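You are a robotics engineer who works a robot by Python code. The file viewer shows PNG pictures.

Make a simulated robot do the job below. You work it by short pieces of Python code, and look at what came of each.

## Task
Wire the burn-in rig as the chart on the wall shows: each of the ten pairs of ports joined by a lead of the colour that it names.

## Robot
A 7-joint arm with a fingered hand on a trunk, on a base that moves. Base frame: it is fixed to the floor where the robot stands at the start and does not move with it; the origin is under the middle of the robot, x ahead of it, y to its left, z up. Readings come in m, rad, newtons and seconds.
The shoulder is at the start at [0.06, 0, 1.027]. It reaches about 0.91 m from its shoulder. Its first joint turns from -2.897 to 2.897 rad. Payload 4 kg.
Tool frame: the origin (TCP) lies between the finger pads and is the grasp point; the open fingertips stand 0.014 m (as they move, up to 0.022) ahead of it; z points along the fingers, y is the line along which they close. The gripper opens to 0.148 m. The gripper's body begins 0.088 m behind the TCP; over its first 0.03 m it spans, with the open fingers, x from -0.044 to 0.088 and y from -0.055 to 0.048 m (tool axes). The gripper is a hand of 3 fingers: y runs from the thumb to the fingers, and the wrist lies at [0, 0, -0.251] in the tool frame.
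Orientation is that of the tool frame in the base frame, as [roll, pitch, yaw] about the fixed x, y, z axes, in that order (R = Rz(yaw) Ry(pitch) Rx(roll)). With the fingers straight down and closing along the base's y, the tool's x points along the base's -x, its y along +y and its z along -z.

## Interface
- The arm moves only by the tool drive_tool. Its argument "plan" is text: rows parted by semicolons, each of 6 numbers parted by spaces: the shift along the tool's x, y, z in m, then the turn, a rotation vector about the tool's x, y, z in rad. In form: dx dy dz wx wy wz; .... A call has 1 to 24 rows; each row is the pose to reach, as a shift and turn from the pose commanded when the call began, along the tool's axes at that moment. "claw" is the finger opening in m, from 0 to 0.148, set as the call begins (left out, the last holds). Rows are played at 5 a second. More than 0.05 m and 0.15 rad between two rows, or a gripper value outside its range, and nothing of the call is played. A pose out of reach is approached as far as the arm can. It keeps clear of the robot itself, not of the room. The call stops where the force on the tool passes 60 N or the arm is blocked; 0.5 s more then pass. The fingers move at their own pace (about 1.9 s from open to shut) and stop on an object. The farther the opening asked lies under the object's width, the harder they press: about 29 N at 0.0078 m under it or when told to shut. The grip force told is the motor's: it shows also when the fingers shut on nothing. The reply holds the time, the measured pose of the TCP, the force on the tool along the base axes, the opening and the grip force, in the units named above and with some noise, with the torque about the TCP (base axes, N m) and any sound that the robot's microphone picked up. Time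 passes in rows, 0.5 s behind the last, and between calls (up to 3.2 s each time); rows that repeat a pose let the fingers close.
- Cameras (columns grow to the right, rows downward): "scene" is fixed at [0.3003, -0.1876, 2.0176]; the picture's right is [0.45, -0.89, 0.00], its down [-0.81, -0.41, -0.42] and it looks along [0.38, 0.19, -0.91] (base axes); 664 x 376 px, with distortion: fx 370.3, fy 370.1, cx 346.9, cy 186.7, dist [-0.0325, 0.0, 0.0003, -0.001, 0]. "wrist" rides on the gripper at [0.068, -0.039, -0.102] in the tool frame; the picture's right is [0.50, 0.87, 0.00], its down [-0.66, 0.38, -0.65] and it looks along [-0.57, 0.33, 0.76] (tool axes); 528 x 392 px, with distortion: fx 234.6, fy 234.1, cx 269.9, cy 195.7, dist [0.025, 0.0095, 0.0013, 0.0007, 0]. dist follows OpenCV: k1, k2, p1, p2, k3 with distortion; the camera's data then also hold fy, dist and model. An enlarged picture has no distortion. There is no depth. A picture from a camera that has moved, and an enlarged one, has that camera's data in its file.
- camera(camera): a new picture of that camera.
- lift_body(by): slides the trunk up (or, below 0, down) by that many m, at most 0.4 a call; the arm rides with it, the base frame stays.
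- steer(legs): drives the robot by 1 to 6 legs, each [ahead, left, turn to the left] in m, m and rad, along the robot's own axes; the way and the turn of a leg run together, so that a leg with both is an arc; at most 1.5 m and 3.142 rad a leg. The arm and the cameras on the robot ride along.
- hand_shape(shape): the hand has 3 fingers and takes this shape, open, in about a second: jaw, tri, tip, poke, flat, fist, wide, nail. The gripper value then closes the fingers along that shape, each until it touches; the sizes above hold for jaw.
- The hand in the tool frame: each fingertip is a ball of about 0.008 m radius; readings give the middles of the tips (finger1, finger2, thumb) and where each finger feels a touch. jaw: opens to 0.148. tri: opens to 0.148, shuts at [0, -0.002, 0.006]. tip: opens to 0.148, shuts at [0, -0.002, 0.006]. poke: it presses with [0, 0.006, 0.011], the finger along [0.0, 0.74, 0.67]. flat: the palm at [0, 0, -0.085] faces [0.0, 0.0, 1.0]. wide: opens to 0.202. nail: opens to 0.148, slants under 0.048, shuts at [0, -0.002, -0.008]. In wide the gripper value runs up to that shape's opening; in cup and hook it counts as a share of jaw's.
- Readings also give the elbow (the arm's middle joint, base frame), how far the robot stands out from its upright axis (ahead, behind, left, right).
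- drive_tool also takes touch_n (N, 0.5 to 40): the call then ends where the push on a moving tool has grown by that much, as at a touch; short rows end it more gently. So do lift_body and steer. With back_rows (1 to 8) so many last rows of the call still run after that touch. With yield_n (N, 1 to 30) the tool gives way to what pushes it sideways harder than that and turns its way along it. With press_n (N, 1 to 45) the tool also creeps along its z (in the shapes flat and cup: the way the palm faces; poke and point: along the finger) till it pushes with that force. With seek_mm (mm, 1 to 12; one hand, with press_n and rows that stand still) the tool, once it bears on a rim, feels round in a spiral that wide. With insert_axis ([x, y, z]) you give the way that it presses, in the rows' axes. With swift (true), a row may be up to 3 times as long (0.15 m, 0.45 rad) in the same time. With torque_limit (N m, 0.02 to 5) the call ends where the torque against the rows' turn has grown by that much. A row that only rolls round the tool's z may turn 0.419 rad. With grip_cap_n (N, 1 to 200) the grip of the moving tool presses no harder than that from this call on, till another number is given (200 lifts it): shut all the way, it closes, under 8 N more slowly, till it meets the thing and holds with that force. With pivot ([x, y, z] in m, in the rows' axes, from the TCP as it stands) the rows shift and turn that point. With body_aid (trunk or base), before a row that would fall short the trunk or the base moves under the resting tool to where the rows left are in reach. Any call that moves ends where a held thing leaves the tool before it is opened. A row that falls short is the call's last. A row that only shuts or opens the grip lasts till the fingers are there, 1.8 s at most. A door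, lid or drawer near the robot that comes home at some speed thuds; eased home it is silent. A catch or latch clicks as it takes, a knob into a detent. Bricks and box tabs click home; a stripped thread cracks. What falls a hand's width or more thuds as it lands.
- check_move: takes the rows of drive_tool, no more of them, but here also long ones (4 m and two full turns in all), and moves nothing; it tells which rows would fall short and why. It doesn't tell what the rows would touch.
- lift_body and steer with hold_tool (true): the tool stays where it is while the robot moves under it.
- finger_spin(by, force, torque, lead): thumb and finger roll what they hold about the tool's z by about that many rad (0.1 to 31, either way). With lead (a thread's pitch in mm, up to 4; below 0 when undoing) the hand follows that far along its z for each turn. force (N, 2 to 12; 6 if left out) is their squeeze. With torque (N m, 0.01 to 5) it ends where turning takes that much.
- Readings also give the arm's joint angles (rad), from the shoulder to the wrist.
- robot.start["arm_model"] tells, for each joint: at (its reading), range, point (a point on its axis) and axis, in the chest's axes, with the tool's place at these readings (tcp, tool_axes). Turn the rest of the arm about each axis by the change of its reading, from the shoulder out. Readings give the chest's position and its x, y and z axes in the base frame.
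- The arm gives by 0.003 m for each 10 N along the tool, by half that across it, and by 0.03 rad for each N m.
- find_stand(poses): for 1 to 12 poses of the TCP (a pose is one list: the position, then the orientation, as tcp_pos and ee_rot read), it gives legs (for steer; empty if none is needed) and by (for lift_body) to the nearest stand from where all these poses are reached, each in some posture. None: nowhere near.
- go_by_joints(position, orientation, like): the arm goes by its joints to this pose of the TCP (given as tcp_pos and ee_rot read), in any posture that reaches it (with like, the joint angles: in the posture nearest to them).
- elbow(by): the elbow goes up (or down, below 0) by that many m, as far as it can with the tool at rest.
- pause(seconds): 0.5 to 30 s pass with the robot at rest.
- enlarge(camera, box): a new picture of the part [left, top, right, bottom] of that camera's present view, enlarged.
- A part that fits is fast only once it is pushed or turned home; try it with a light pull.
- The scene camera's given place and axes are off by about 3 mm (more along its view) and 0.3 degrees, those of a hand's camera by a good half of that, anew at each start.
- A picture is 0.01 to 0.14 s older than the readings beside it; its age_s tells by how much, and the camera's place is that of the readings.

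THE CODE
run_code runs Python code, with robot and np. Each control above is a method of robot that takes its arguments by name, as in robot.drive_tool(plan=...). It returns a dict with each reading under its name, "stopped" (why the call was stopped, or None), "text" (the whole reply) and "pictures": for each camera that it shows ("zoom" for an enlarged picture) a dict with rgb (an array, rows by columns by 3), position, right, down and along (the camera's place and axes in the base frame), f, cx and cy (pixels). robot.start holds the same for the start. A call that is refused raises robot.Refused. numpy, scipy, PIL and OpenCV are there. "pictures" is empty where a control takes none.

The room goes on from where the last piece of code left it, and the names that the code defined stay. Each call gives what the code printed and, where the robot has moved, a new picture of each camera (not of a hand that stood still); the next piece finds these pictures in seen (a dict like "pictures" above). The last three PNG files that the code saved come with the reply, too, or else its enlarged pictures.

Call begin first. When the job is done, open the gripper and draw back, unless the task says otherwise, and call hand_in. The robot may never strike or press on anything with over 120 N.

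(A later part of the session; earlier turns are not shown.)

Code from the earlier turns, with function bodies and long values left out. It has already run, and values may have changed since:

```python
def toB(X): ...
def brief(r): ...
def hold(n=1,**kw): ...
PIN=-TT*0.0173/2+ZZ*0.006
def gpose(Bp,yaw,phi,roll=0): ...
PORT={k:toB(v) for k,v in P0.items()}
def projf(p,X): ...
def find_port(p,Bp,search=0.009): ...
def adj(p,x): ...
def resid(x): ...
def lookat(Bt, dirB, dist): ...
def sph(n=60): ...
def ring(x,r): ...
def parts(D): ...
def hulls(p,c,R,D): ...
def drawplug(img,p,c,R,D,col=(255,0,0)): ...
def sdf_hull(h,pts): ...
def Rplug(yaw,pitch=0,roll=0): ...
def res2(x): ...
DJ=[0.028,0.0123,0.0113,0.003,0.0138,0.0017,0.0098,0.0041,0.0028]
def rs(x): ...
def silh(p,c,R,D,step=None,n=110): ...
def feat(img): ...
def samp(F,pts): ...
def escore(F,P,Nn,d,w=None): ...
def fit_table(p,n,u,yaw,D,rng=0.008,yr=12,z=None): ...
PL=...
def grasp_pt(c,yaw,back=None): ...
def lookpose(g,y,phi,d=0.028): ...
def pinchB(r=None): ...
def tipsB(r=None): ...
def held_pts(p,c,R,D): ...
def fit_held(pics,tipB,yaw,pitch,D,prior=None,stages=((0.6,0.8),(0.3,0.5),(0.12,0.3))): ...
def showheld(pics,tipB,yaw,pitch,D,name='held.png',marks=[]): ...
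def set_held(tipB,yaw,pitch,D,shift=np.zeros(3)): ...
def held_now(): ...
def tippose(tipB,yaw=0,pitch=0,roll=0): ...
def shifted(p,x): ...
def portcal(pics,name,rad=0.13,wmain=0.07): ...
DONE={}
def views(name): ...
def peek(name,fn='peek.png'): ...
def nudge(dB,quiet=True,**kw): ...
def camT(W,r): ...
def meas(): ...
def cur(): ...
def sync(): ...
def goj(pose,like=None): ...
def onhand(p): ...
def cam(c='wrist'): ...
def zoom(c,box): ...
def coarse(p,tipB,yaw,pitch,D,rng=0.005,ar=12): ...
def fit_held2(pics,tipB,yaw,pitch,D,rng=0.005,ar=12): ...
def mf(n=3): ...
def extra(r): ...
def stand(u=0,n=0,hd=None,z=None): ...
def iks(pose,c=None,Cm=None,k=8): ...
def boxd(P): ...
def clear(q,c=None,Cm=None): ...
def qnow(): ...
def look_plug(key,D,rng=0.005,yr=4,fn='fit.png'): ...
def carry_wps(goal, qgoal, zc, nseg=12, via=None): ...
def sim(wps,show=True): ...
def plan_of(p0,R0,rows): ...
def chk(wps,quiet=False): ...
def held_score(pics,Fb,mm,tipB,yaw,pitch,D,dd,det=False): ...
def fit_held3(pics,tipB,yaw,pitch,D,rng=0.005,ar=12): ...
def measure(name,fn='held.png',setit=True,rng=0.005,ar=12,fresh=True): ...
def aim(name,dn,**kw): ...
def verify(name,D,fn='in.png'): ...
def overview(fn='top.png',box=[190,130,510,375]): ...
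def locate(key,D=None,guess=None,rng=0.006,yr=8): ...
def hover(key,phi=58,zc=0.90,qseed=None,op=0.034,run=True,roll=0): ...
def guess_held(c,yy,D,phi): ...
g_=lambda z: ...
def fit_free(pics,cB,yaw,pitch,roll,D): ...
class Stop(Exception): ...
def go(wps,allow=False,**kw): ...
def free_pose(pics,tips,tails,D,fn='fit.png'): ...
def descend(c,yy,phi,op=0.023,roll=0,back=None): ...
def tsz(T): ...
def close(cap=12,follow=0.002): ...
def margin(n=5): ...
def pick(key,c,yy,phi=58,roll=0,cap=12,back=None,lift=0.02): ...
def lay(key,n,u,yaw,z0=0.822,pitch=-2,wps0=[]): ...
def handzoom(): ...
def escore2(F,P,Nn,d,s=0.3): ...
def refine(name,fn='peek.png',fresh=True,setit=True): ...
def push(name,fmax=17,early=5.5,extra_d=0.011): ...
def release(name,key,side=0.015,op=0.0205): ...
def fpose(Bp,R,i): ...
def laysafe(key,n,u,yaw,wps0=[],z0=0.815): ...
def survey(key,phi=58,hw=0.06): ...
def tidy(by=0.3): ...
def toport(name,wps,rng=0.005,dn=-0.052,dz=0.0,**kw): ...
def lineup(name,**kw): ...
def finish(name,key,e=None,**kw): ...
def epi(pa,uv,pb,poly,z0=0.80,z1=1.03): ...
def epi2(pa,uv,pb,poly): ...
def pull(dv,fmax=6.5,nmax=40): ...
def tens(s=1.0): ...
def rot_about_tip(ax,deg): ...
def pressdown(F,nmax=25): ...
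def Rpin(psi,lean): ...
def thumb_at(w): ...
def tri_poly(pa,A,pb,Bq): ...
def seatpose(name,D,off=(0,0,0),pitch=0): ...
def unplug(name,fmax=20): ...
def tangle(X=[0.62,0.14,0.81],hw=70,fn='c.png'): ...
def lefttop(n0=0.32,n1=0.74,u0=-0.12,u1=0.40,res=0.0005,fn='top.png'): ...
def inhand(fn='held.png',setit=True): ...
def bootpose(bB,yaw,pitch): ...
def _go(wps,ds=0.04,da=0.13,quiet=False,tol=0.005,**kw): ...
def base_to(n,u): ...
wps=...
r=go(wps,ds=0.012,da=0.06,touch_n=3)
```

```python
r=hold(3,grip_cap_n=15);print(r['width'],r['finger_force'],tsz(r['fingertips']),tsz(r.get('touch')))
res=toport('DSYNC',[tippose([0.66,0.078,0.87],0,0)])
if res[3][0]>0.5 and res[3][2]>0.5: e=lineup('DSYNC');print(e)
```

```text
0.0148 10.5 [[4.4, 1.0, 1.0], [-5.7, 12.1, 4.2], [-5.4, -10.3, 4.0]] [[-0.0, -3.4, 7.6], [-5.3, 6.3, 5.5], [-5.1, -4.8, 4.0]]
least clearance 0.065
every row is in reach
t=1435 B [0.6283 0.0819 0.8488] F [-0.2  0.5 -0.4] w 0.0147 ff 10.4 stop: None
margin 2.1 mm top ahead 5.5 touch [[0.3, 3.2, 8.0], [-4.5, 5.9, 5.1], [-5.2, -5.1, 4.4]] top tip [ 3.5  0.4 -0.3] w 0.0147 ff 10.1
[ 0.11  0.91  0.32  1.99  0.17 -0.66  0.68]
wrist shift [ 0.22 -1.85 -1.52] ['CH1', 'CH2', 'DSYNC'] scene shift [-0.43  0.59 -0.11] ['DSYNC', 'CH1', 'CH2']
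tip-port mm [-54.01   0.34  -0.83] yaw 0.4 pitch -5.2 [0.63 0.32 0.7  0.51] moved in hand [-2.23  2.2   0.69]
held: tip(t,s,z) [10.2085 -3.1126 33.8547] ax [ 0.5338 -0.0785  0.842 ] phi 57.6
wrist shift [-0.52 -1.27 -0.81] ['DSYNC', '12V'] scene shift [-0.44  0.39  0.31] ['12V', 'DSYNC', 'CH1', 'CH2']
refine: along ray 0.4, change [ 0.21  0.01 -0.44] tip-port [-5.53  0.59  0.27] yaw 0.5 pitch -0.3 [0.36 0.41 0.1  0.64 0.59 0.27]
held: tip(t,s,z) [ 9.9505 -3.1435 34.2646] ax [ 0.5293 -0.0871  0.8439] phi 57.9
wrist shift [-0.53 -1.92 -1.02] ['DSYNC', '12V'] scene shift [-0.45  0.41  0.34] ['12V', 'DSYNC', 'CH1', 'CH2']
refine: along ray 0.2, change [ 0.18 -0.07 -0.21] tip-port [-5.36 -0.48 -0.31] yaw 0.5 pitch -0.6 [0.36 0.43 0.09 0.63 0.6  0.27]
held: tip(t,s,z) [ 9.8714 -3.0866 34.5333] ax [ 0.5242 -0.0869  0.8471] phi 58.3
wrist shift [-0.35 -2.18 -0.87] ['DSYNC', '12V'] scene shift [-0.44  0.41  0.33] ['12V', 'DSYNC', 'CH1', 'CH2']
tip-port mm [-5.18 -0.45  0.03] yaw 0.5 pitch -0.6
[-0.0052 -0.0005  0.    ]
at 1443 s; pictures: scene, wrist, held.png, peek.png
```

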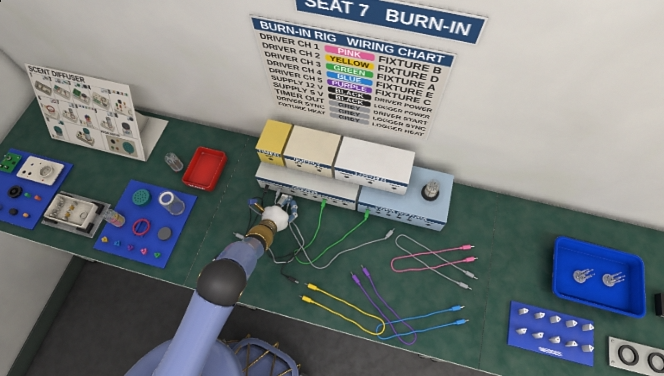

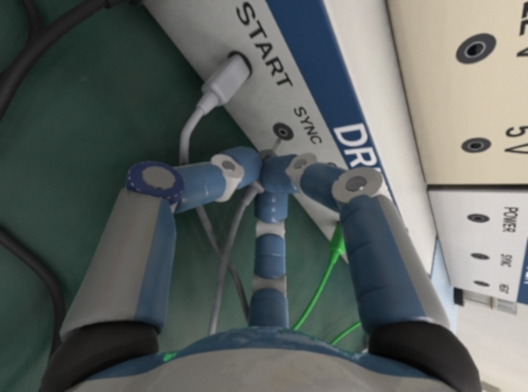

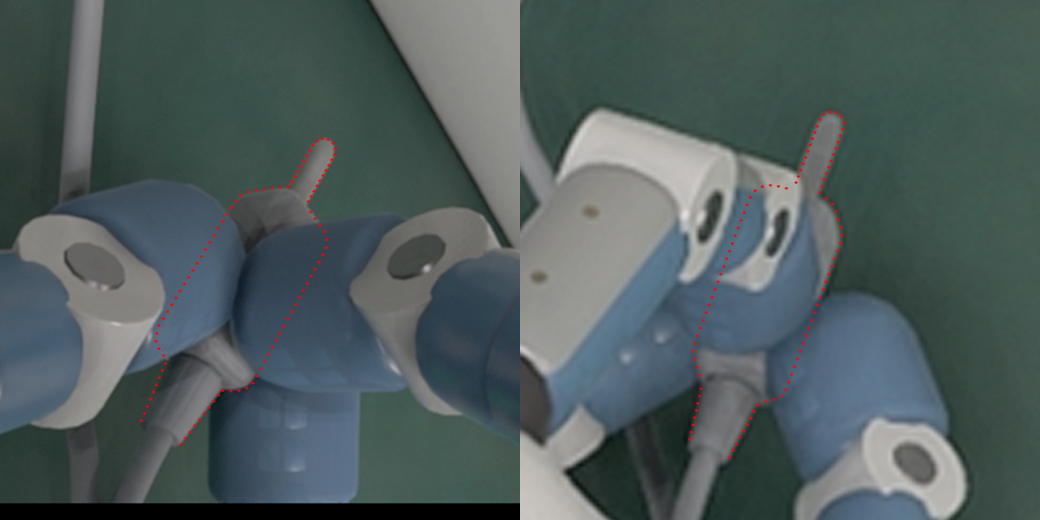

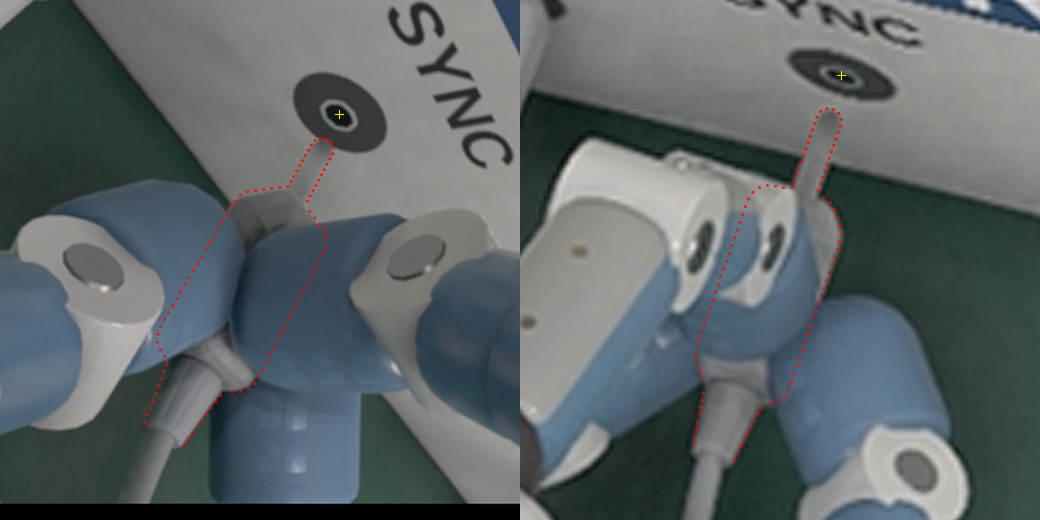

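```python
ok=finish('DSYNC','g2a',e);print(DONE)
```

```text
>> ['heard: snap']
0.5:0.2/-0.0/-0.6(11) 2.0:0.4/0.4/0.6(10) 3.5:1.8/-0.4/-0.5(10) 5.0:3.0/0.1/1.1(15) 6.5:4.0/0.3/1.3(15) 8.0:3.1/0.1/1.6(15) 9.5:3.5/0.5/1.6(15) 11.0:5.6/0.0/1.6(15) 12.5:8.0/-0.1/2.0(15) 14.0:9.8/-0.4/2.2(15) 15.5:12.1/0.0/2.9(15) 17.0:9.1/0.9/2.9(15)
SNAP ff 14.8 [[0.3, 1.9, 8.1], [-3.6, 7.0, 3.7], [-4.7, -4.3, 4.1]]
seat force [-9.1 -0.1  2.1]
open [-0.5  0.1 -0.2] 0.0195 None
{'DPOWER': 'k2a', 'CH3': 'gr1', 'A': 'gr2', 'START': 'g1b', 'DSYNC': 'g2a'}
at 1465 s; pictures: scene, wrist, in.png
```

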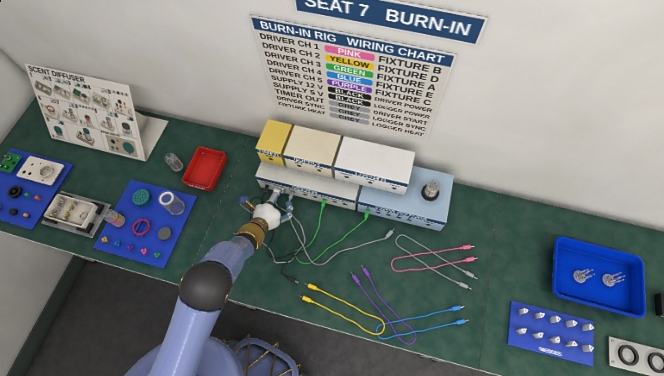

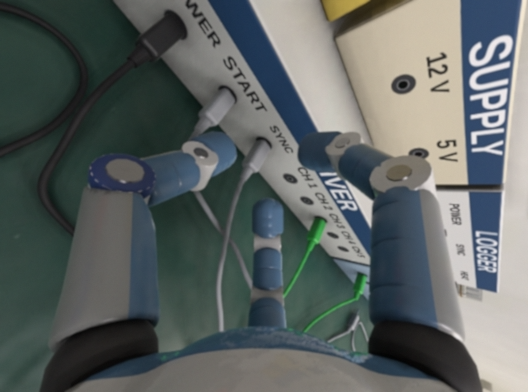

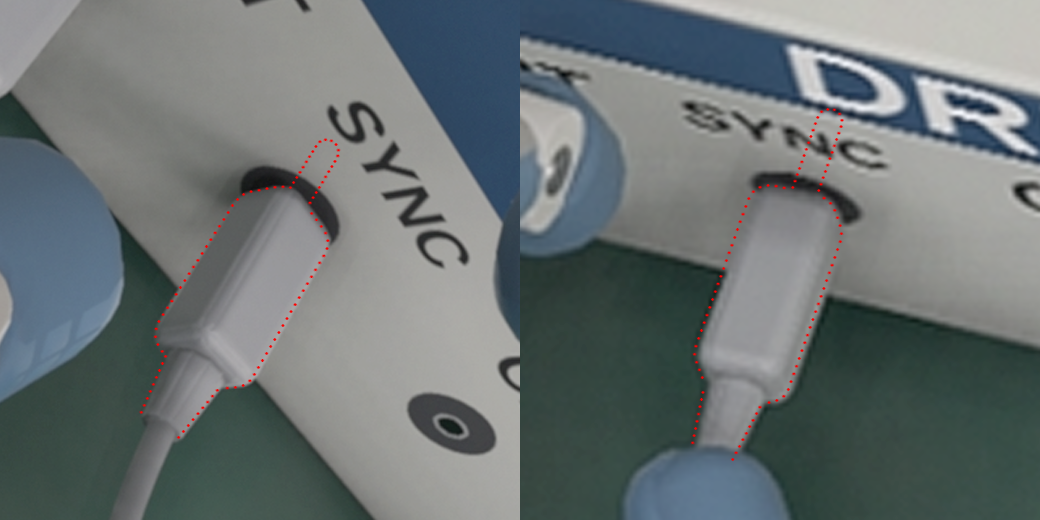

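```python
def away(dn=-0.03,dz=0.045):
    r=nudge([dn,0,dz],ds=0.006,touch_n=2.5)
    if r['stopped']: brief(r);raise Stop('touch on retreat')
away()
z,c,yy,sc=locate('g2b',guess=(0.663,-0.282,-28))
ok=hover('g2b',53,0.93)
if ok: tidy();c,yy,sc=look_plug('g2b',DJ)
```

```text
scene g2b [ 0.6616 -0.2812  0.8062] -28.5 0.87
q goal [ 0.46  1.05  0.14  1.4  -0.06 -0.22  0.95] 3.3313743065889485e-06 {'wrist': 0.11, 'fore': 0.11, 'palm': 0.035, 'cam': 0.06}
every row is in reach
least clearance 0.056
t=1472 B [ 0.6577 -0.2625  0.8407] F [ 0.3  0.  -0.3] w 0.0347 ff 0.2 stop: None
[ 0.48  1.13  0.2   1.39  0.07 -0.29  0.77]
elbow [ 0.28  -0.078  1.227] [ 0.48  1.13  0.2   1.39  0.07 -0.29  0.77] None ['out of reach, approached as far as the arm can: row 1'] tcp-cmd [-1.5  1.7 -0.3]
plug g2b [ 0.6612 -0.2805  0.8062] -29.3 score 0.76 vs map [-0.4  0.7] -0.8
at 1473 s; pictures: scene, wrist, fit.png
```

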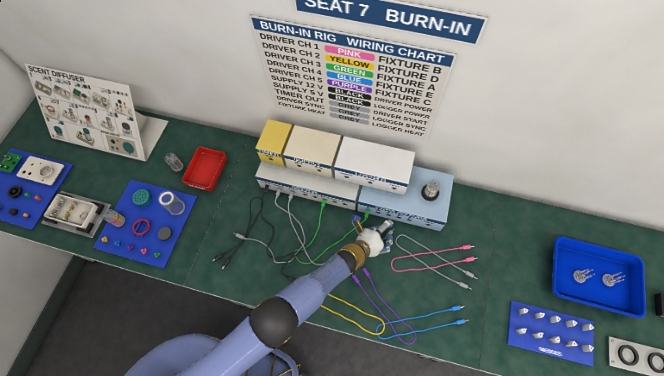

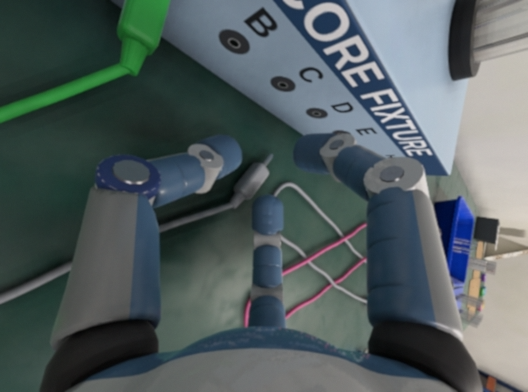

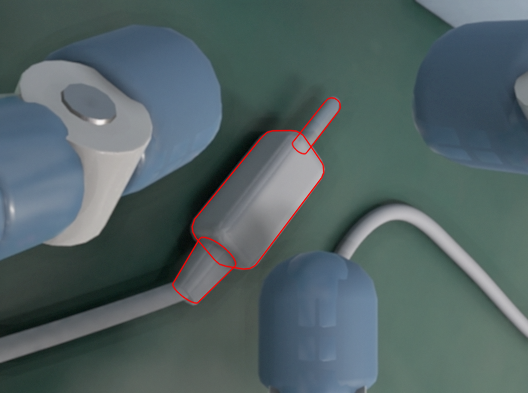

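```python
m=pick('g2b',c,yy,54,lift=0.012,cap=12);res=inhand()
```

```text
down at pinch z 0.8075 F [-0.2  1.5  4.6] w 0.0179 touch [None, None, [-13.4, -13.5, 14.7]]
closed: w 0.0086 ff 11.9 F [0.5 0.3 3.6] tips [[4.9, -0.1, 4.3], [-4.8, 11.7, 6.1], [-6.8, -10.2, 4.5]] touch [[3.0, -0.7, 12.5], [-5.8, 6.8, 6.4], [-5.2, -5.4, 4.5]]
margin 2.5 mm top ahead 3.9 touch [[-1.8, 0.5, 8.2], [-5.6, 5.8, 5.9], [-6.1, -5.7, 5.8]] top tip [ 3.  -1.   3.7] w 0.0083 ff 8.6
(array([ 0.6863, -0.294 ,  0.8117]), np.float64(-26.24219525686283), np.float64(-3.645761505971777), array([0.62, 0.43, 0.54, 0.42], dtype=float32))
held: tip(t,s,z) [ 7.6065 -0.5077 38.1601] ax [ 0.5343 -0.0532  0.8436] phi 57.7
tips above plug axis [14.5  5.7  6.9] behind the pin tip [-31.  -35.1 -35.3]
at 1489 s; pictures: scene, wrist, held.png
```

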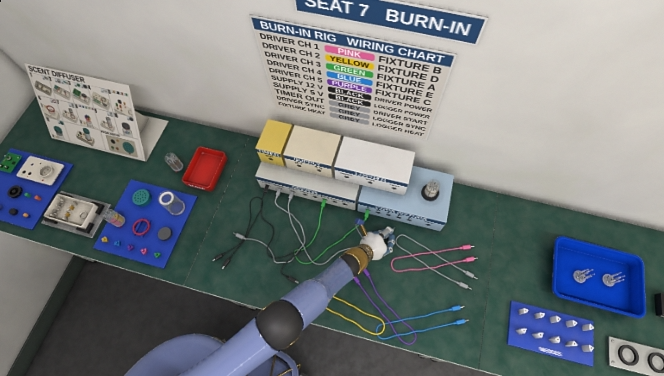

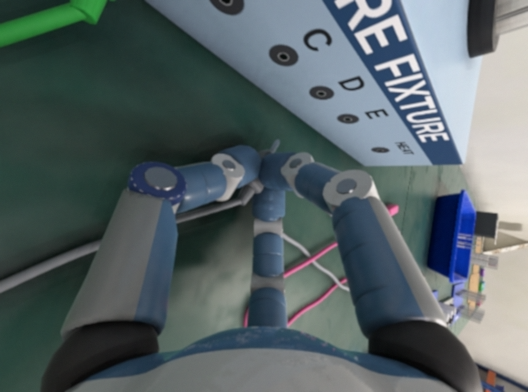

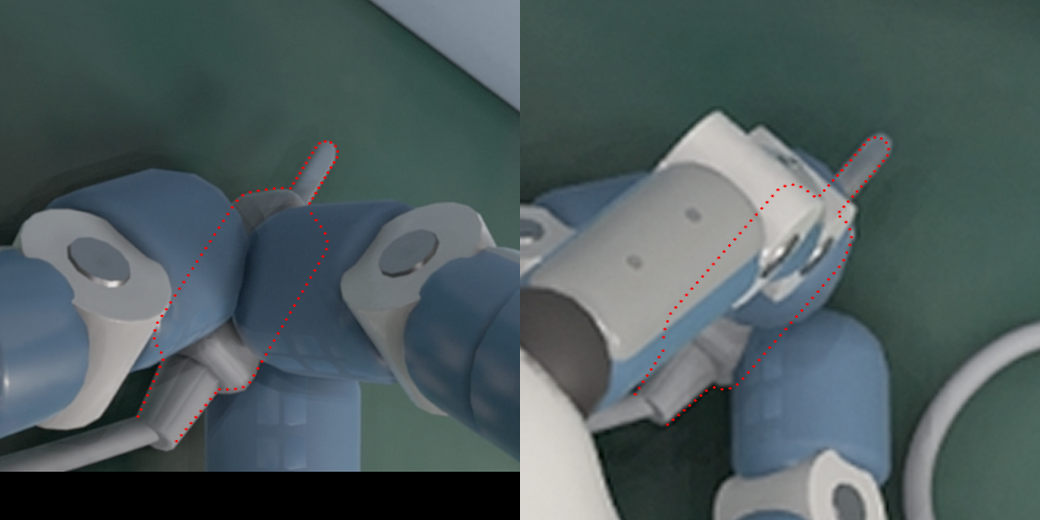

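```python
r=go([tippose([0.675,-0.28,0.825],-22,-4),tippose([0.645,-0.25,0.83],-5,-4)],ds=0.005,da=0.04,touch_n=3);m=margin(4)
r=go([tippose([0.635,-0.21,0.84],15,-4)],ds=0.005,da=0.04,touch_n=3);m=margin(4)
```

```text
t=1492 B [ 0.6106 -0.2475  0.846 ] F [ 1.2 -0.2  0. ] w 0.0093 ff 8.1 stop: None
margin 2.3 mm top ahead 3.1 touch [[-2.5, -0.9, 6.8], [-5.6, 6.8, 5.8], [-6.6, -5.3, 5.1]] top tip [ 3.4 -0.7  2.9] w 0.0093 ff 8.3
t=1496 B [ 0.601  -0.2187  0.8566] F [-1.3 -0.1  0.4] w 0.0089 ff 8.5 stop: None
margin 1.4 mm top ahead 2.6 touch [[-2.8, -0.6, 7.0], [-5.1, 6.4, 5.9], [-5.6, -6.2, 5.2]] top tip [ 3.4 -0.7  2.9] w 0.0089 ff 8.0
at 1498 s; pictures: scene, wrist
```

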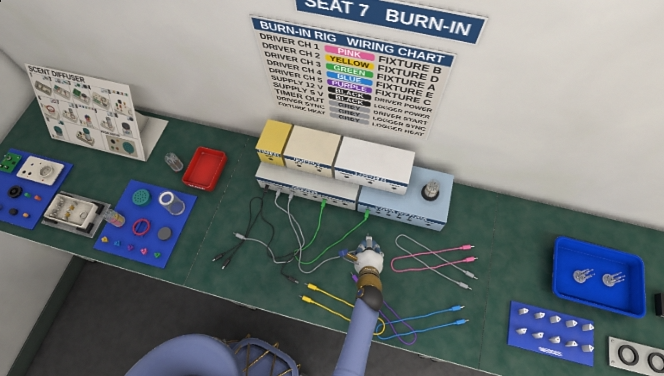

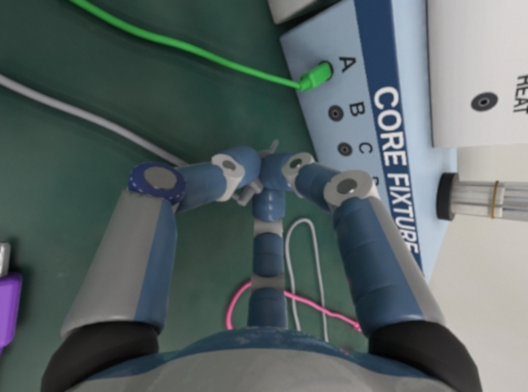

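```python
tidy()
def descend(c,yy,phi,op=0.023,roll=0,back=None):
    g=grasp_pt([c[0],c[1],0.8095],yy,back)
    r=go(gpose(g+[0,0,0.016],yy,phi,roll),claw=op,ds=0.015,quiet=True)
    r=hold(2)
    r=go(gpose(g+[0,0,0.003],yy,phi,roll),ds=0.004,quiet=True,touch_n=4)
    r=hold(2,claw=0.019)
    f0,r=mf(2)
    for dz in np.arange(0.002,-0.0065,-0.001):
        T=r.get('touch') or [None]*3
        if f0[2]>6.5 or (f0[2]>4.5 and T[1] is not None and T[2] is not None): break
        r=go(gpose(g+[0,0,dz],yy,phi,roll),quiet=True);f0,r=mf(2)
    print('down at pinch z %.4f'%toB(cur()[0]+cur()[1]@PIN)[2],'F',np.round(f0,1),'w',r['width'],'touch',tsz(r.get('touch')),'tips z',np.round(tipsB()[:,2],4))
    return g,r
laysafe('g2b',0.63,-0.255,-55,[tippose([0.645,-0.25,0.835],-25,-3)])
n,u,y=PL['g2b'];r=go(lookpose(grasp_pt([n,u,0.8095],y),y,57),claw=0.034,ds=0.01);tidy();c,yy,sc=look_plug('g2b',DJ,rng=0.008,yr=12)
```

```text
elbow [ 0.212 -0.139  1.239] [ 0.78  1.11  0.31  1.43  1.32  0.56 -1.23] None ['out of reach, approached as far as the arm can: row 1'] tcp-cmd [ 0.8 -1.5 -0.2]
t=1505 B [ 0.6265 -0.2477  0.8297] F [0.2 0.3 0.3] w 0.0078 ff 8.2 stop: None
laid at 0.802 [-0.   0.3  1.9]
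t=1518 B [ 0.6342 -0.2388  0.839 ] F [ 0.5  0.5 -0.5] w 0.0352 ff 0.1 stop: None
elbow [0.364 0.169 1.141] [-0.46  1.43 -0.99  1.47  2.68  0.14 -0.38] None ['out of reach, approached as far as the arm can: row 1'] tcp-cmd [ 0.4 -1.7 -1.2]
plug g2b [ 0.6298 -0.253   0.8062] -53.6 score 0.62 vs map [-0.2  2. ] 1.4
at 1519 s; pictures: scene, wrist, fit.png
```

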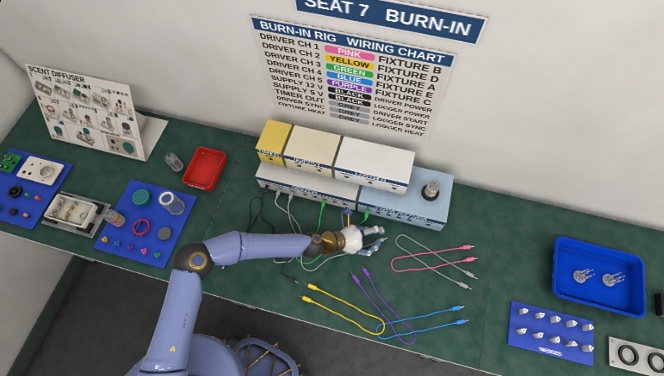

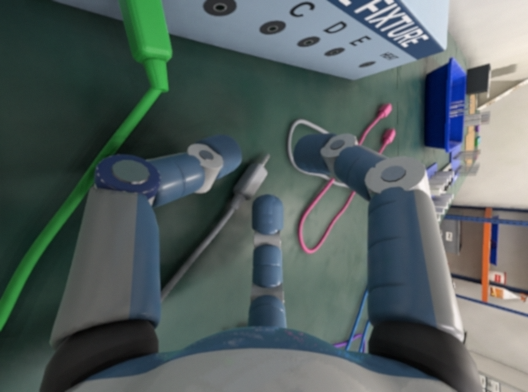

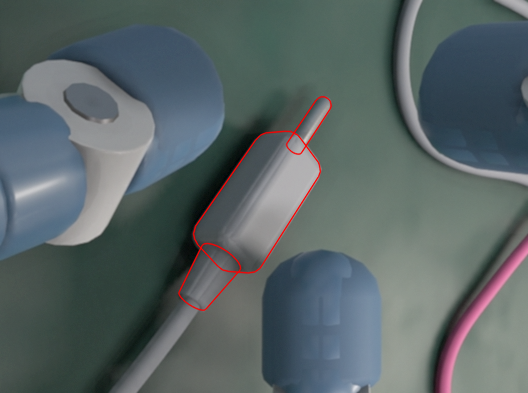

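```python
print(clear(qnow()))
m=pick('g2b',c,yy,57,lift=0.012,cap=12);res=inhand()
```

```text
{'wrist': 0.116, 'fore': 0.116, 'palm': 0.049, 'cam': 0.051}
>> ['stopped in row 1: the held thing left the tool; the commanded pose is now the measured one']
t=1525 B [ 0.6264 -0.2478  0.8217] F [ 0.3 -0.5  0.3] w 0.0187 ff 0.0 stop: stopped in row 1: the held thing left the tool; the commanded pose is now the measured one
Traceback (most recent call last):
  File "code173", line 2, in <module>
    m=pick('g2b',c,yy,57,lift=0.012,cap=12);res=inhand()
  File "code57", line 31, in pick
    g,r=descend(c,yy,phi,roll=roll,back=back)
        ~~~~~~~^^^^^^^^^^^^^^^^^^^^^^^^^^^^^^
  File "code172", line 12, in descend
    r=go(gpose(g+[0,0,dz],yy,phi,roll),quiet=True);f0,r=mf(2)
  File "code52", line 6, in go
    if r['stopped'] and not allow and 'touch_n' not in kw: brief(r);raise Stop(r['stopped'])
                                                                    ^^^^^^^^^^^^^^^^^^^^^^^^
Stop: stopped in row 1: the held thing left the tool; the commanded pose is now the measured one
at 1525 s; pictures: scene, wrist
```

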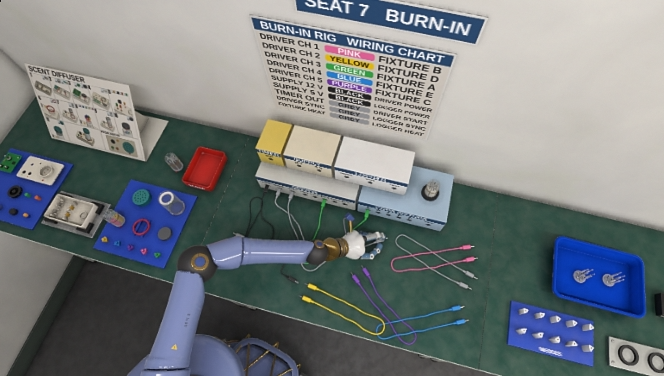

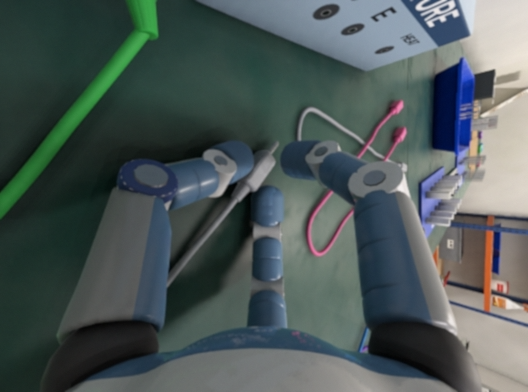

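```python
def press_in(g,yy,phi,roll=0,d0=0.002):
    f0,r=mf(2)
    for dz in np.arange(d0,-0.0065,-0.001):
        T=r.get('touch') or [None]*3
        if f0[2]>6.5 or (f0[2]>4.5 and T[1] is not None and T[2] is not None): break
        r=go(gpose(g+[0,0,dz],yy,phi,roll),quiet=True,allow=True);f0,r=mf(2)
    print('down at pinch z %.4f'%toB(cur()[0]+cur()[1]@PIN)[2],'F',np.round(f0,1),'w',r['width'],'touch',tsz(r.get('touch')),'tips z',np.round(tipsB()[:,2],4));return r
def descend(c,yy,phi,op=0.023,roll=0,back=None):
    g=grasp_pt([c[0],c[1],0.8095],yy,back)
    r=go(gpose(g+[0,0,0.016],yy,phi,roll),claw=op,ds=0.015,quiet=True)
    r=hold(2)
    r=go(gpose(g+[0,0,0.003],yy,phi,roll),ds=0.004,quiet=True,touch_n=4)
    r=hold(2,claw=0.0195)
    return g,press_in(g,yy,phi,roll)
g=grasp_pt([c[0],c[1],0.8095],yy);press_in(g,yy,57,0,0.001)
r=close(12);guess_held(c,yy,DJ,57);r=nudge([0,0,0.012],ds=0.005);m=margin(4);res=inhand()
```

```text
down at pinch z 0.8055 F [0.1 1.3 5.1] w 0.0188 touch [None, [-15.0, 17.7, 10.8], [-13.5, -13.1, 15.6]] tips z [0.8315 0.8092 0.8091]
closed: w 0.0095 ff 11.8 F [ 0.7 -0.3  5.8] tips [[5.2, 1.5, 3.7], [-4.7, 12.6, 5.3], [-6.5, -10.6, 5.2]] touch [[2.0, -0.3, 12.7], [-4.9, 6.7, 5.1], [-5.4, -5.0, 5.0]]
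margin 3.8 mm top ahead 4.0 touch [[-0.7, 0.3, 7.0], [-5.5, 6.7, 5.1], [-6.2, -4.8, 5.1]] top tip [3.9 0.4 4.3] w 0.01 ff 8.7
(array([ 0.6473, -0.2781,  0.8117]), np.float64(-52.46821434072753), np.float64(-2.374782510002397), array([0.52, 0.49, 0.76, 0.54], dtype=float32))
held: tip(t,s,z) [ 8.6539  0.7988 39.5792] ax [ 0.5093 -0.019   0.8604] phi 59.4
tips above plug axis [13.9  5.6  4.5] behind the pin tip [-32.8 -38.  -37.1]
at 1537 s; pictures: scene, wrist, held.png
```

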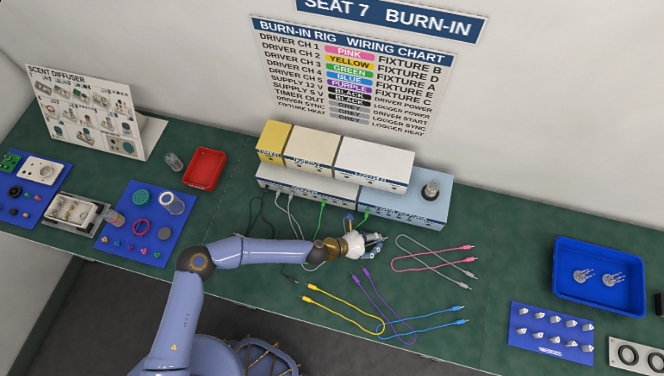

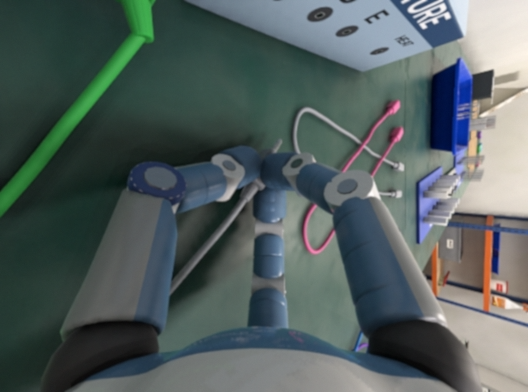

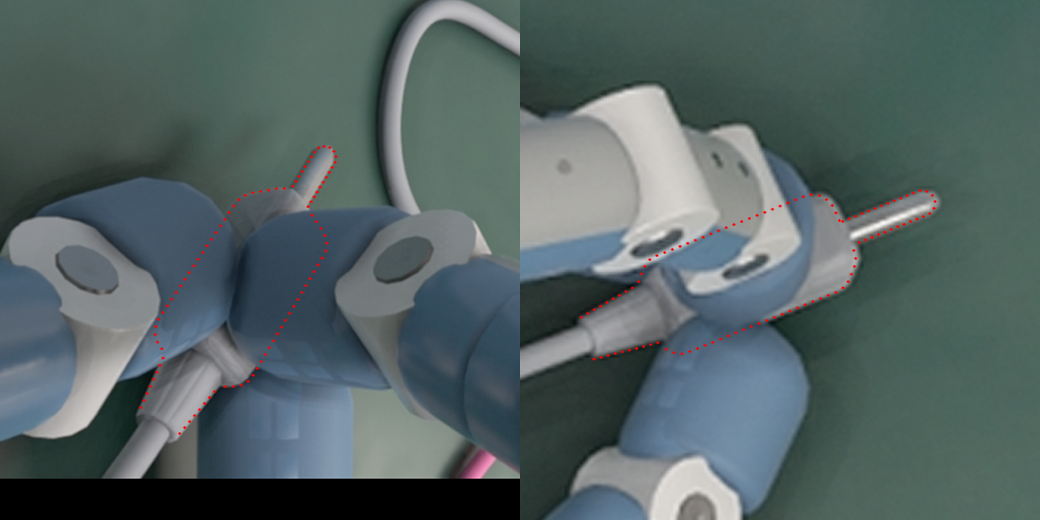

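```python
wps=[tippose([0.635,-0.26,0.87],-45,-10),tippose([0.59,-0.15,0.97],-20,-15),tippose([0.54,0.0,1.02],20,-15)]
print(sim(wps));assert chk(wps)
r=go(wps[:2],ds=0.015,da=0.06,touch_n=3);m=margin(2);tidy()
assert r['width']>0.009
r=go(wps[2],ds=0.015,da=0.06,touch_n=3);m=margin(2);tidy()
```

```text
[ 0.61  -0.233  0.879] yaw -45 pitch -10 [-0.42  1.18 -0.99  1.64  2.18  0.35 -0.22] 0.0 0.11
[ 0.557 -0.136  0.982] yaw -20 pitch -15 [-0.61  0.81 -1.17  1.99  1.89  0.7  -0.5 ] 0.0 0.22
[ 0.506 -0.011  1.032] yaw 20 pitch -15 [-0.7   0.5  -1.22  2.13  1.54  1.03 -0.94] 0.0 0.27
0.11
every row is in reach
t=1546 B [ 0.5579 -0.1364  0.9922] F [ 0.1  0.2 -0.5] w 0.0085 ff 8.7 stop: None
margin 2.3 mm top ahead 3.2 touch [[-2.1, 1.1, 6.7], [-5.1, 7.0, 5.4], [-6.2, -4.2, 4.8]] top tip [3.9 0.4 4.3] w 0.0085 ff 8.4
elbow [0.205 0.077 1.388] [-0.06  0.47 -0.39  1.99  1.88  0.23 -0.83] None ['out of reach, approached as far as the arm can: row 1'] tcp-cmd [ 1.   0.7 -0.3]
Traceback (most recent call last):
  File "code175", line 4, in <module>
    assert r['width']>0.009
           ^^^^^^^^^^^^^^^^
AssertionError
at 1549 s; pictures: scene, wrist
```

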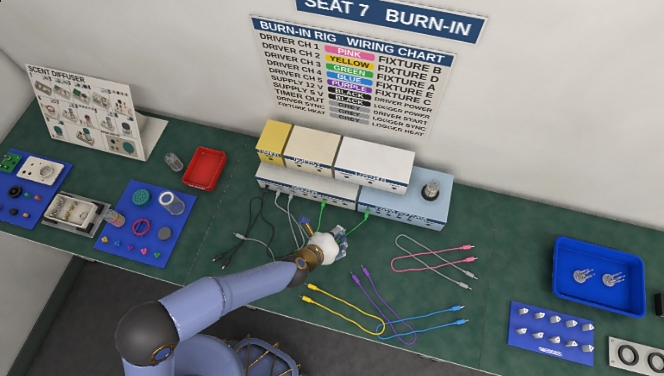

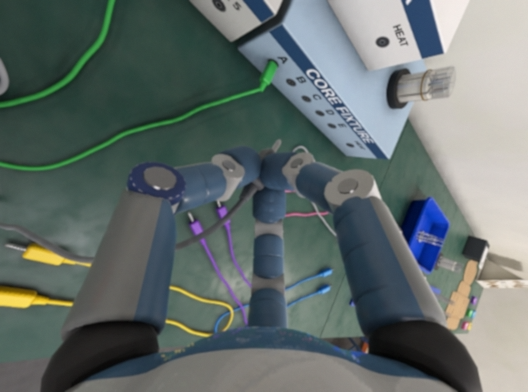

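```python
wps=[tippose([0.54,0.0,0.98],25,-12),tippose([0.45,0.11,0.93],55,-10),tippose([0.395,0.15,0.85],75,-5)]
print(sim(wps));assert chk(wps)
r=go(wps,ds=0.015,da=0.07,touch_n=3);m=margin(1);print(np.round(qnow(),2));z=tangle([0.5,0.08,0.81],70)
```

```text
[ 0.506 -0.014  0.99 ] yaw 25 pitch -12 [ 0.04  0.37 -0.38  2.15  1.5   0.8  -1.18] 0.0 0.224
[0.428 0.081 0.939] yaw 55 pitch -10 [ 0.11  0.46 -0.3   2.27  1.33  1.04 -1.59] 0.0 0.17
[0.384 0.114 0.855] yaw 75 pitch -5 [ 0.19  0.78 -0.21  2.18  1.23  1.15 -1.93] 0.0 0.079
0.079
every row is in reach
t=1564 B [0.3846 0.1145 0.868 ] F [0.6 0.7 0.7] w 0.0113 ff 8.6 stop: None
margin 2.4 mm top ahead 3.0 touch [[-2.1, 0.3, 6.1], [-5.4, 7.8, 5.5], [-6.1, -5.7, 4.0]] top tip [ 3.6 -0.8  3.5] w 0.0113 ff 8.2
[ 0.18  0.77 -0.21  2.17  1.22  1.15 -1.91]
at 1565 s; pictures: scene, wrist, c.png
```

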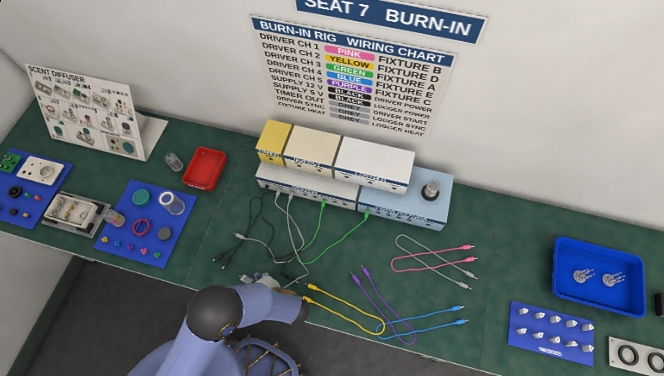

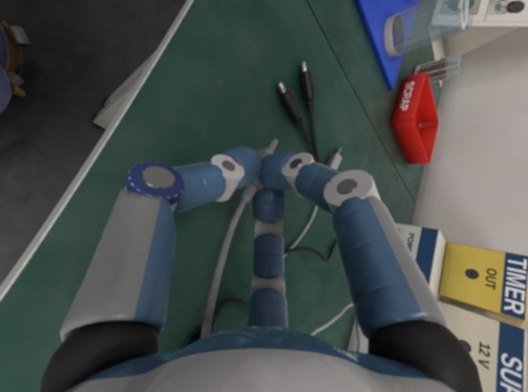

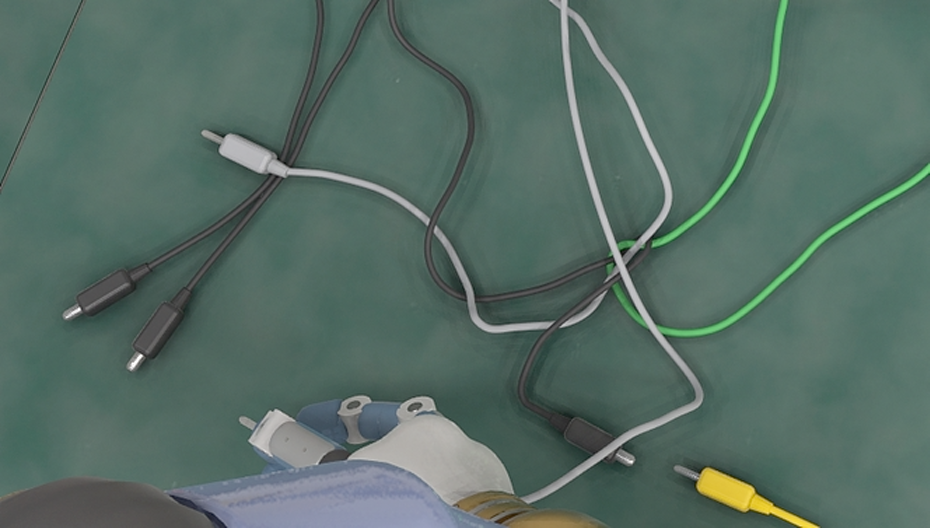

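```python
laysafe('g2b',0.388,0.125,75);r=nudge([0,0,0.03],ds=0.01,claw=0.034,touch_n=2.5)
c,yy,sc=look_plug('g2b',DJ,rng=0.008,yr=12) if False else (None,None,None)
r=nudge([0.03,-0.05,0.08],ds=0.03)
```

```text
t=1566 B [0.3834 0.1153 0.8293] F [ 0.4 -0.2 -0.1] w 0.0113 ff 8.7 stop: None
laid at 0.802 [-0.3 -0.2  0.5]
at 1581 s; pictures: scene, wrist
```

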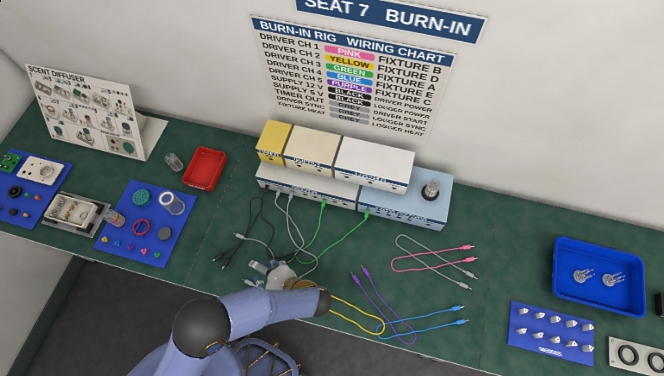

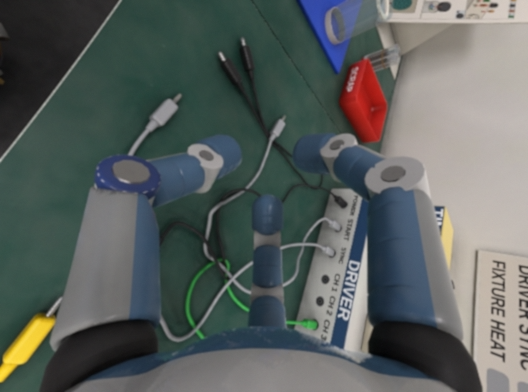

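```python
wps=[gpose([0.50,0.05,0.98],45,50)];assert chk(wps);r=go(wps,ds=0.03,da=0.1)
base_to(-0.02,-0.04)
z,c,yy,sc=locate('pu2');z,c,yy,sc=locate('pu1')
ok=hover('pu1',52,0.93)
if ok: tidy();c,yy,sc=look_plug('pu1',DJ)
```

```text
every row is in reach
t=1582 B [0.5016 0.0479 0.9911] F [-0.4  0.4 -0.1] w 0.0356 ff 0.0 stop: None
steer [ 0.044 -0.169  0.007] None []
robot [-0.0136, -0.0435, 0.003] chest [-0.0207 -0.0413  1.103 ] tcp [ 0.5096 -0.1194  0.991 ]
scene pu2 [ 0.4919 -0.2119  0.8062] 60.7 0.25
scene pu1 [ 0.5151 -0.2339  0.8062] 47.7 0.92
q goal [ 0.57  0.86  0.01  1.75  1.16  1.02 -1.46] 1.380436094046585e-06 {'wrist': 0.113, 'fore': 0.113, 'palm': 0.037, 'cam': 0.092}
every row is in reach
least clearance 0.058
t=1589 B [ 0.499  -0.231   0.8418] F [ 0.3  0.4 -0.3] w 0.0356 ff 0.1 stop: None
[ 0.36  0.96 -0.26  1.77  1.38  1.17 -1.62]
elbow [ 0.26  -0.244  1.269] [ 0.48  0.94 -0.12  1.77  1.29  1.07 -1.6 ] None ['out of reach, approached as far as the arm can: row 1'] tcp-cmd [ 1.3 -1.1 -0.5]
plug pu1 [ 0.5121 -0.2344  0.8062] 47.3 score 0.92 vs map [-3.  -0.5] -0.4
at 1590 s; pictures: scene, wrist, fit.png
```

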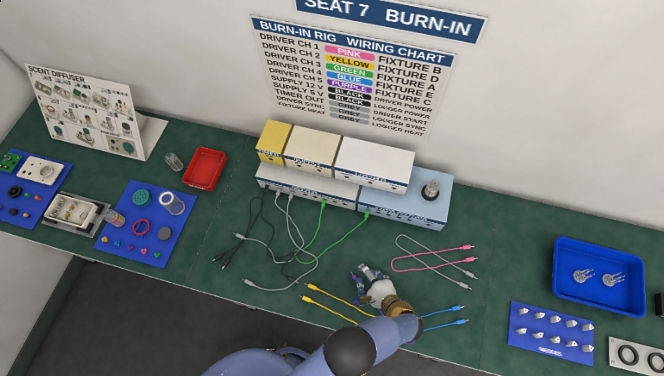

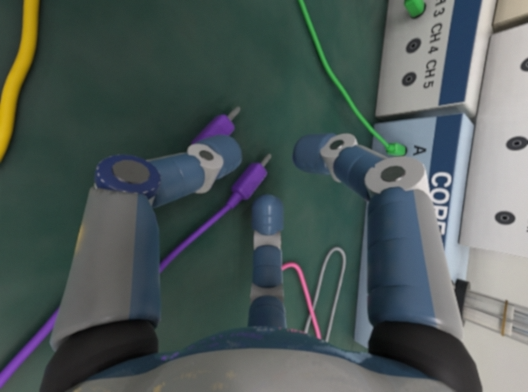

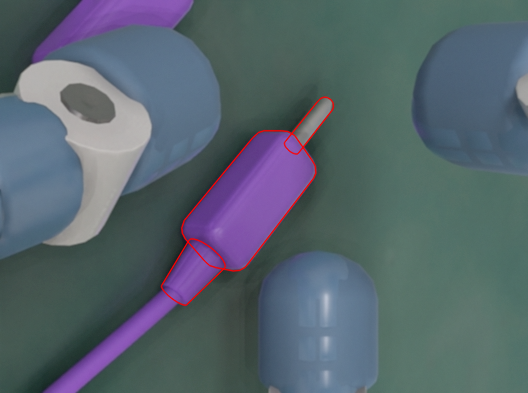

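```python
PL['pu2']=(0.4856,-0.2069,53.2);BACK=0.006
m=pick('pu1',c,yy,52,lift=0.012,cap=13);res=inhand()
```

```text
down at pinch z 0.8065 F [-0.5  1.4  6.5] w 0.0197 touch [None, None, [-13.2, -13.1, 14.4]] tips z [0.8289 0.8085 0.8092]
closed: w 0.0096 ff 13.2 F [-0.2  0.1  6. ] tips [[4.9, -0.3, 3.1], [-5.4, 12.1, 5.2], [-5.6, -10.3, 4.9]] touch [[3.3, -0.5, 13.6], [-5.4, 6.5, 5.1], [-6.5, -4.0, 5.6]]
margin 3.4 mm top ahead 6.5 touch [[-0.5, 0.0, 9.3], [-6.3, 7.0, 5.0], [-6.6, -5.6, 5.1]] top tip [ 3.8 -0.   4.1] w 0.0102 ff 9.4
(array([ 0.5331, -0.2131,  0.8109]), np.float64(46.69741237238302), np.float64(-6.153314333131868), array([0.61, 0.53, 0.74, 0.39], dtype=float32))
held: tip(t,s,z) [ 9.0304  1.0094 37.712 ] ax [0.5276 0.011  0.8494] phi 58.2
tips above plug axis [13.3  4.1  4.9] behind the pin tip [-31.3 -35.9 -35.7]
at 1607 s; pictures: scene, wrist, held.png
```

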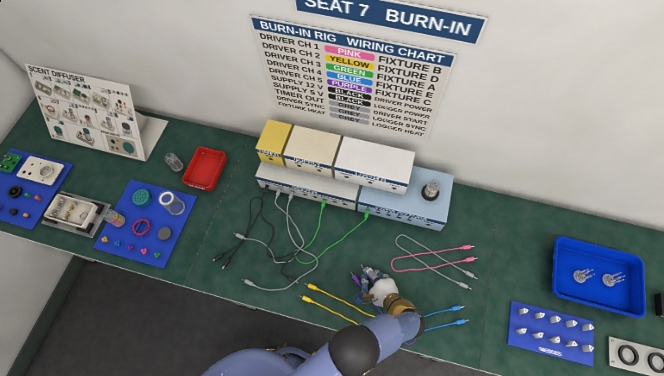

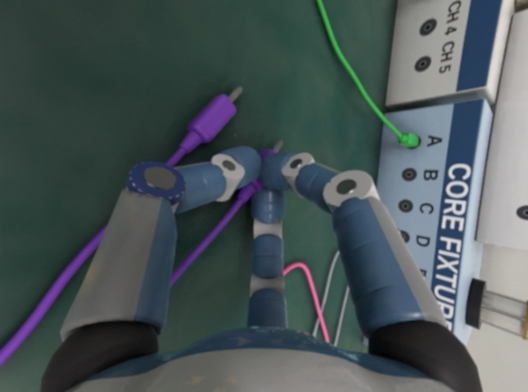

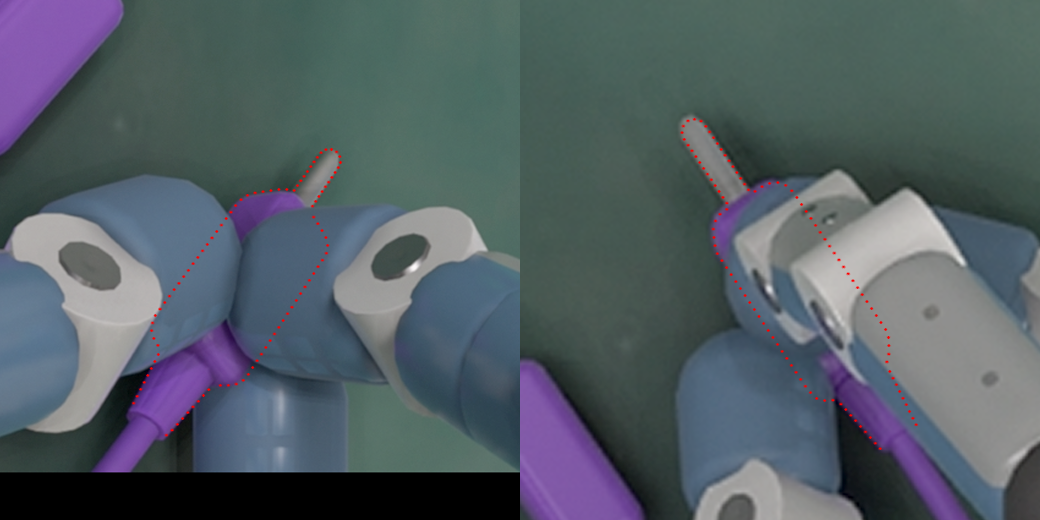

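```python
wps=[tippose([0.55,-0.21,0.84],45,-5),tippose([0.61,-0.24,0.85],20,-2),tippose([0.65,-0.26,0.845],3,0)]
print(sim(wps+[tippose(PORT['C']+[-0.052,0,0]),tippose(PORT['C']+[0.015,0,0])]));print(chk(wps+[tippose(PORT['C']+[0.015,0,0])]))
print(robot.start['arm_model']['range'])
```

```text
[ 0.524 -0.235  0.845] yaw 45 pitch -5 [ 0.47  0.93 -0.08  1.73  1.31  1.05 -1.52] 0.0 0.07
[ 0.576 -0.252  0.853] yaw 20 pitch -2 [ 0.49  0.88  0.04  1.88  1.82  0.8  -1.65] 0.0 0.074
[ 0.614 -0.261  0.847] yaw 3 pitch 0 [ 0.38  0.9   0.05  1.91  2.36  0.74 -1.86] 0.0 0.064
[ 0.629 -0.262  0.837] yaw 0 pitch -0 [ 0.3   0.93  0.    1.88  2.47  0.74 -1.86] 0.0 0.054
[ 0.696 -0.262  0.837] yaw 0 pitch -0 [ 0.23  1.02  0.01  1.62  2.42  0.59 -1.72] 0.0 0.054
0.054
every row is in reach
True
[[-2.86234, 2.86234], [-1.46608, 2.05949], [-2.56563, 2.56563], [0.03491, 2.56563], [-2.86234, 2.86234], [-2.00713, 2.00713], [-3.00197, 3.00197]]
at 1607 s; pictures: scene, wrist
```

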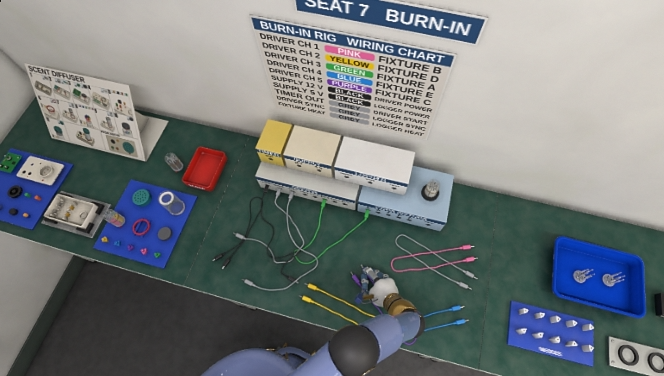

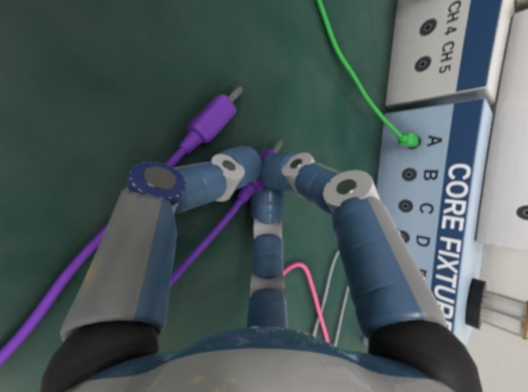

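```python
def carry(wps,tn=3.5,ds=0.01,da=0.05):
    w=sim(wps,False);ok=chk(wps,quiet=True) if False else chk(wps);assert ok and w>0.01
    r=go(wps,ds=ds,da=da,touch_n=tn)
    if r['stopped']: raise Stop(r['stopped'])
    return r
def approach(name,wps,**kw):
    if wps: carry(wps)
    res=toport(name,[],**kw)
    if res[3][0]>0.45 and res[3][2]>0.45:
        e=lineup(name);print(e);return e
e=approach('C',wps)
```

```text
every row is in reach
t=1613 B [ 0.6135 -0.2627  0.8589] F [-0.7  0.5 -0.6] w 0.0105 ff 8.9 stop: None
least clearance 0.054
every row is in reach
t=1614 B [ 0.6287 -0.2638  0.8463] F [-0.1  0.3 -0.8] w 0.0105 ff 9.0 stop: None
margin 2.8 mm top ahead 3.6 touch [[-1.9, 0.4, 6.7], [-5.4, 7.0, 5.0], [-6.8, -5.3, 5.2]] top tip [ 3.8 -0.   4.1] w 0.0105 ff 8.9
[ 0.32  0.94  0.02  1.87  2.45  0.73 -1.86]
wrist shift [ 1.09 -0.14  0.11] ['C', 'D', 'B'] scene shift [-0.33  0.53  0.43] ['B', 'C', 'D', 'E']
tip-port mm [-51.25   0.64  -0.91] yaw 0.9 pitch -2.4 [0.65 0.54 0.64 0.05] moved in hand [-0.34  0.78 -1.02]
held: tip(t,s,z) [ 7.9895  0.223  37.9714] ax [ 0.4915 -0.0055  0.8709] phi 60.6
wrist shift [ 1.52 -1.05  0.06] ['B', 'C', 'LHEAT'] scene shift [-0.15  0.34  0.21] ['B', 'C', 'D', 'E', 'LHEAT']
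refine: along ray -1.2, change [-0.71  0.54  0.44] tip-port [-5.28 -0.37  0.38] yaw 0.5 pitch 0.4 [0.47 0.59 0.13 0.65 0.04 0.14]
held: tip(t,s,z) [ 8.0223 -0.3102 37.1315] ax [ 0.4977 -0.0148  0.8672] phi 60.1
wrist shift [ 1.41 -0.46 -0.38] ['B', 'C', 'LHEAT'] scene shift [-0.16  0.34  0.21] ['B', 'C', 'D', 'E', 'LHEAT']
refine: along ray -0.0, change [-0.2   0.02 -0.08] tip-port [-5.59  0.46 -0.36] yaw 0.7 pitch 0.5 [0.49 0.6  0.13 0.67 0.04 0.14]
held: tip(t,s,z) [ 7.8537 -0.327  36.9951] ax [ 0.4996 -0.017   0.8661] phi 60.0
wrist shift [ 1.54 -0.25 -0.25] ['B', 'C', 'LHEAT'] scene shift [-0.16  0.34  0.21] ['B', 'C', 'D', 'E', 'LHEAT']
tip-port mm [-5.47  0.39 -0.02] yaw 0.7 pitch 0.5
[-0.0055  0.0004 -0.    ]
at 1621 s; pictures: scene, wrist, held.png, peek.png
```

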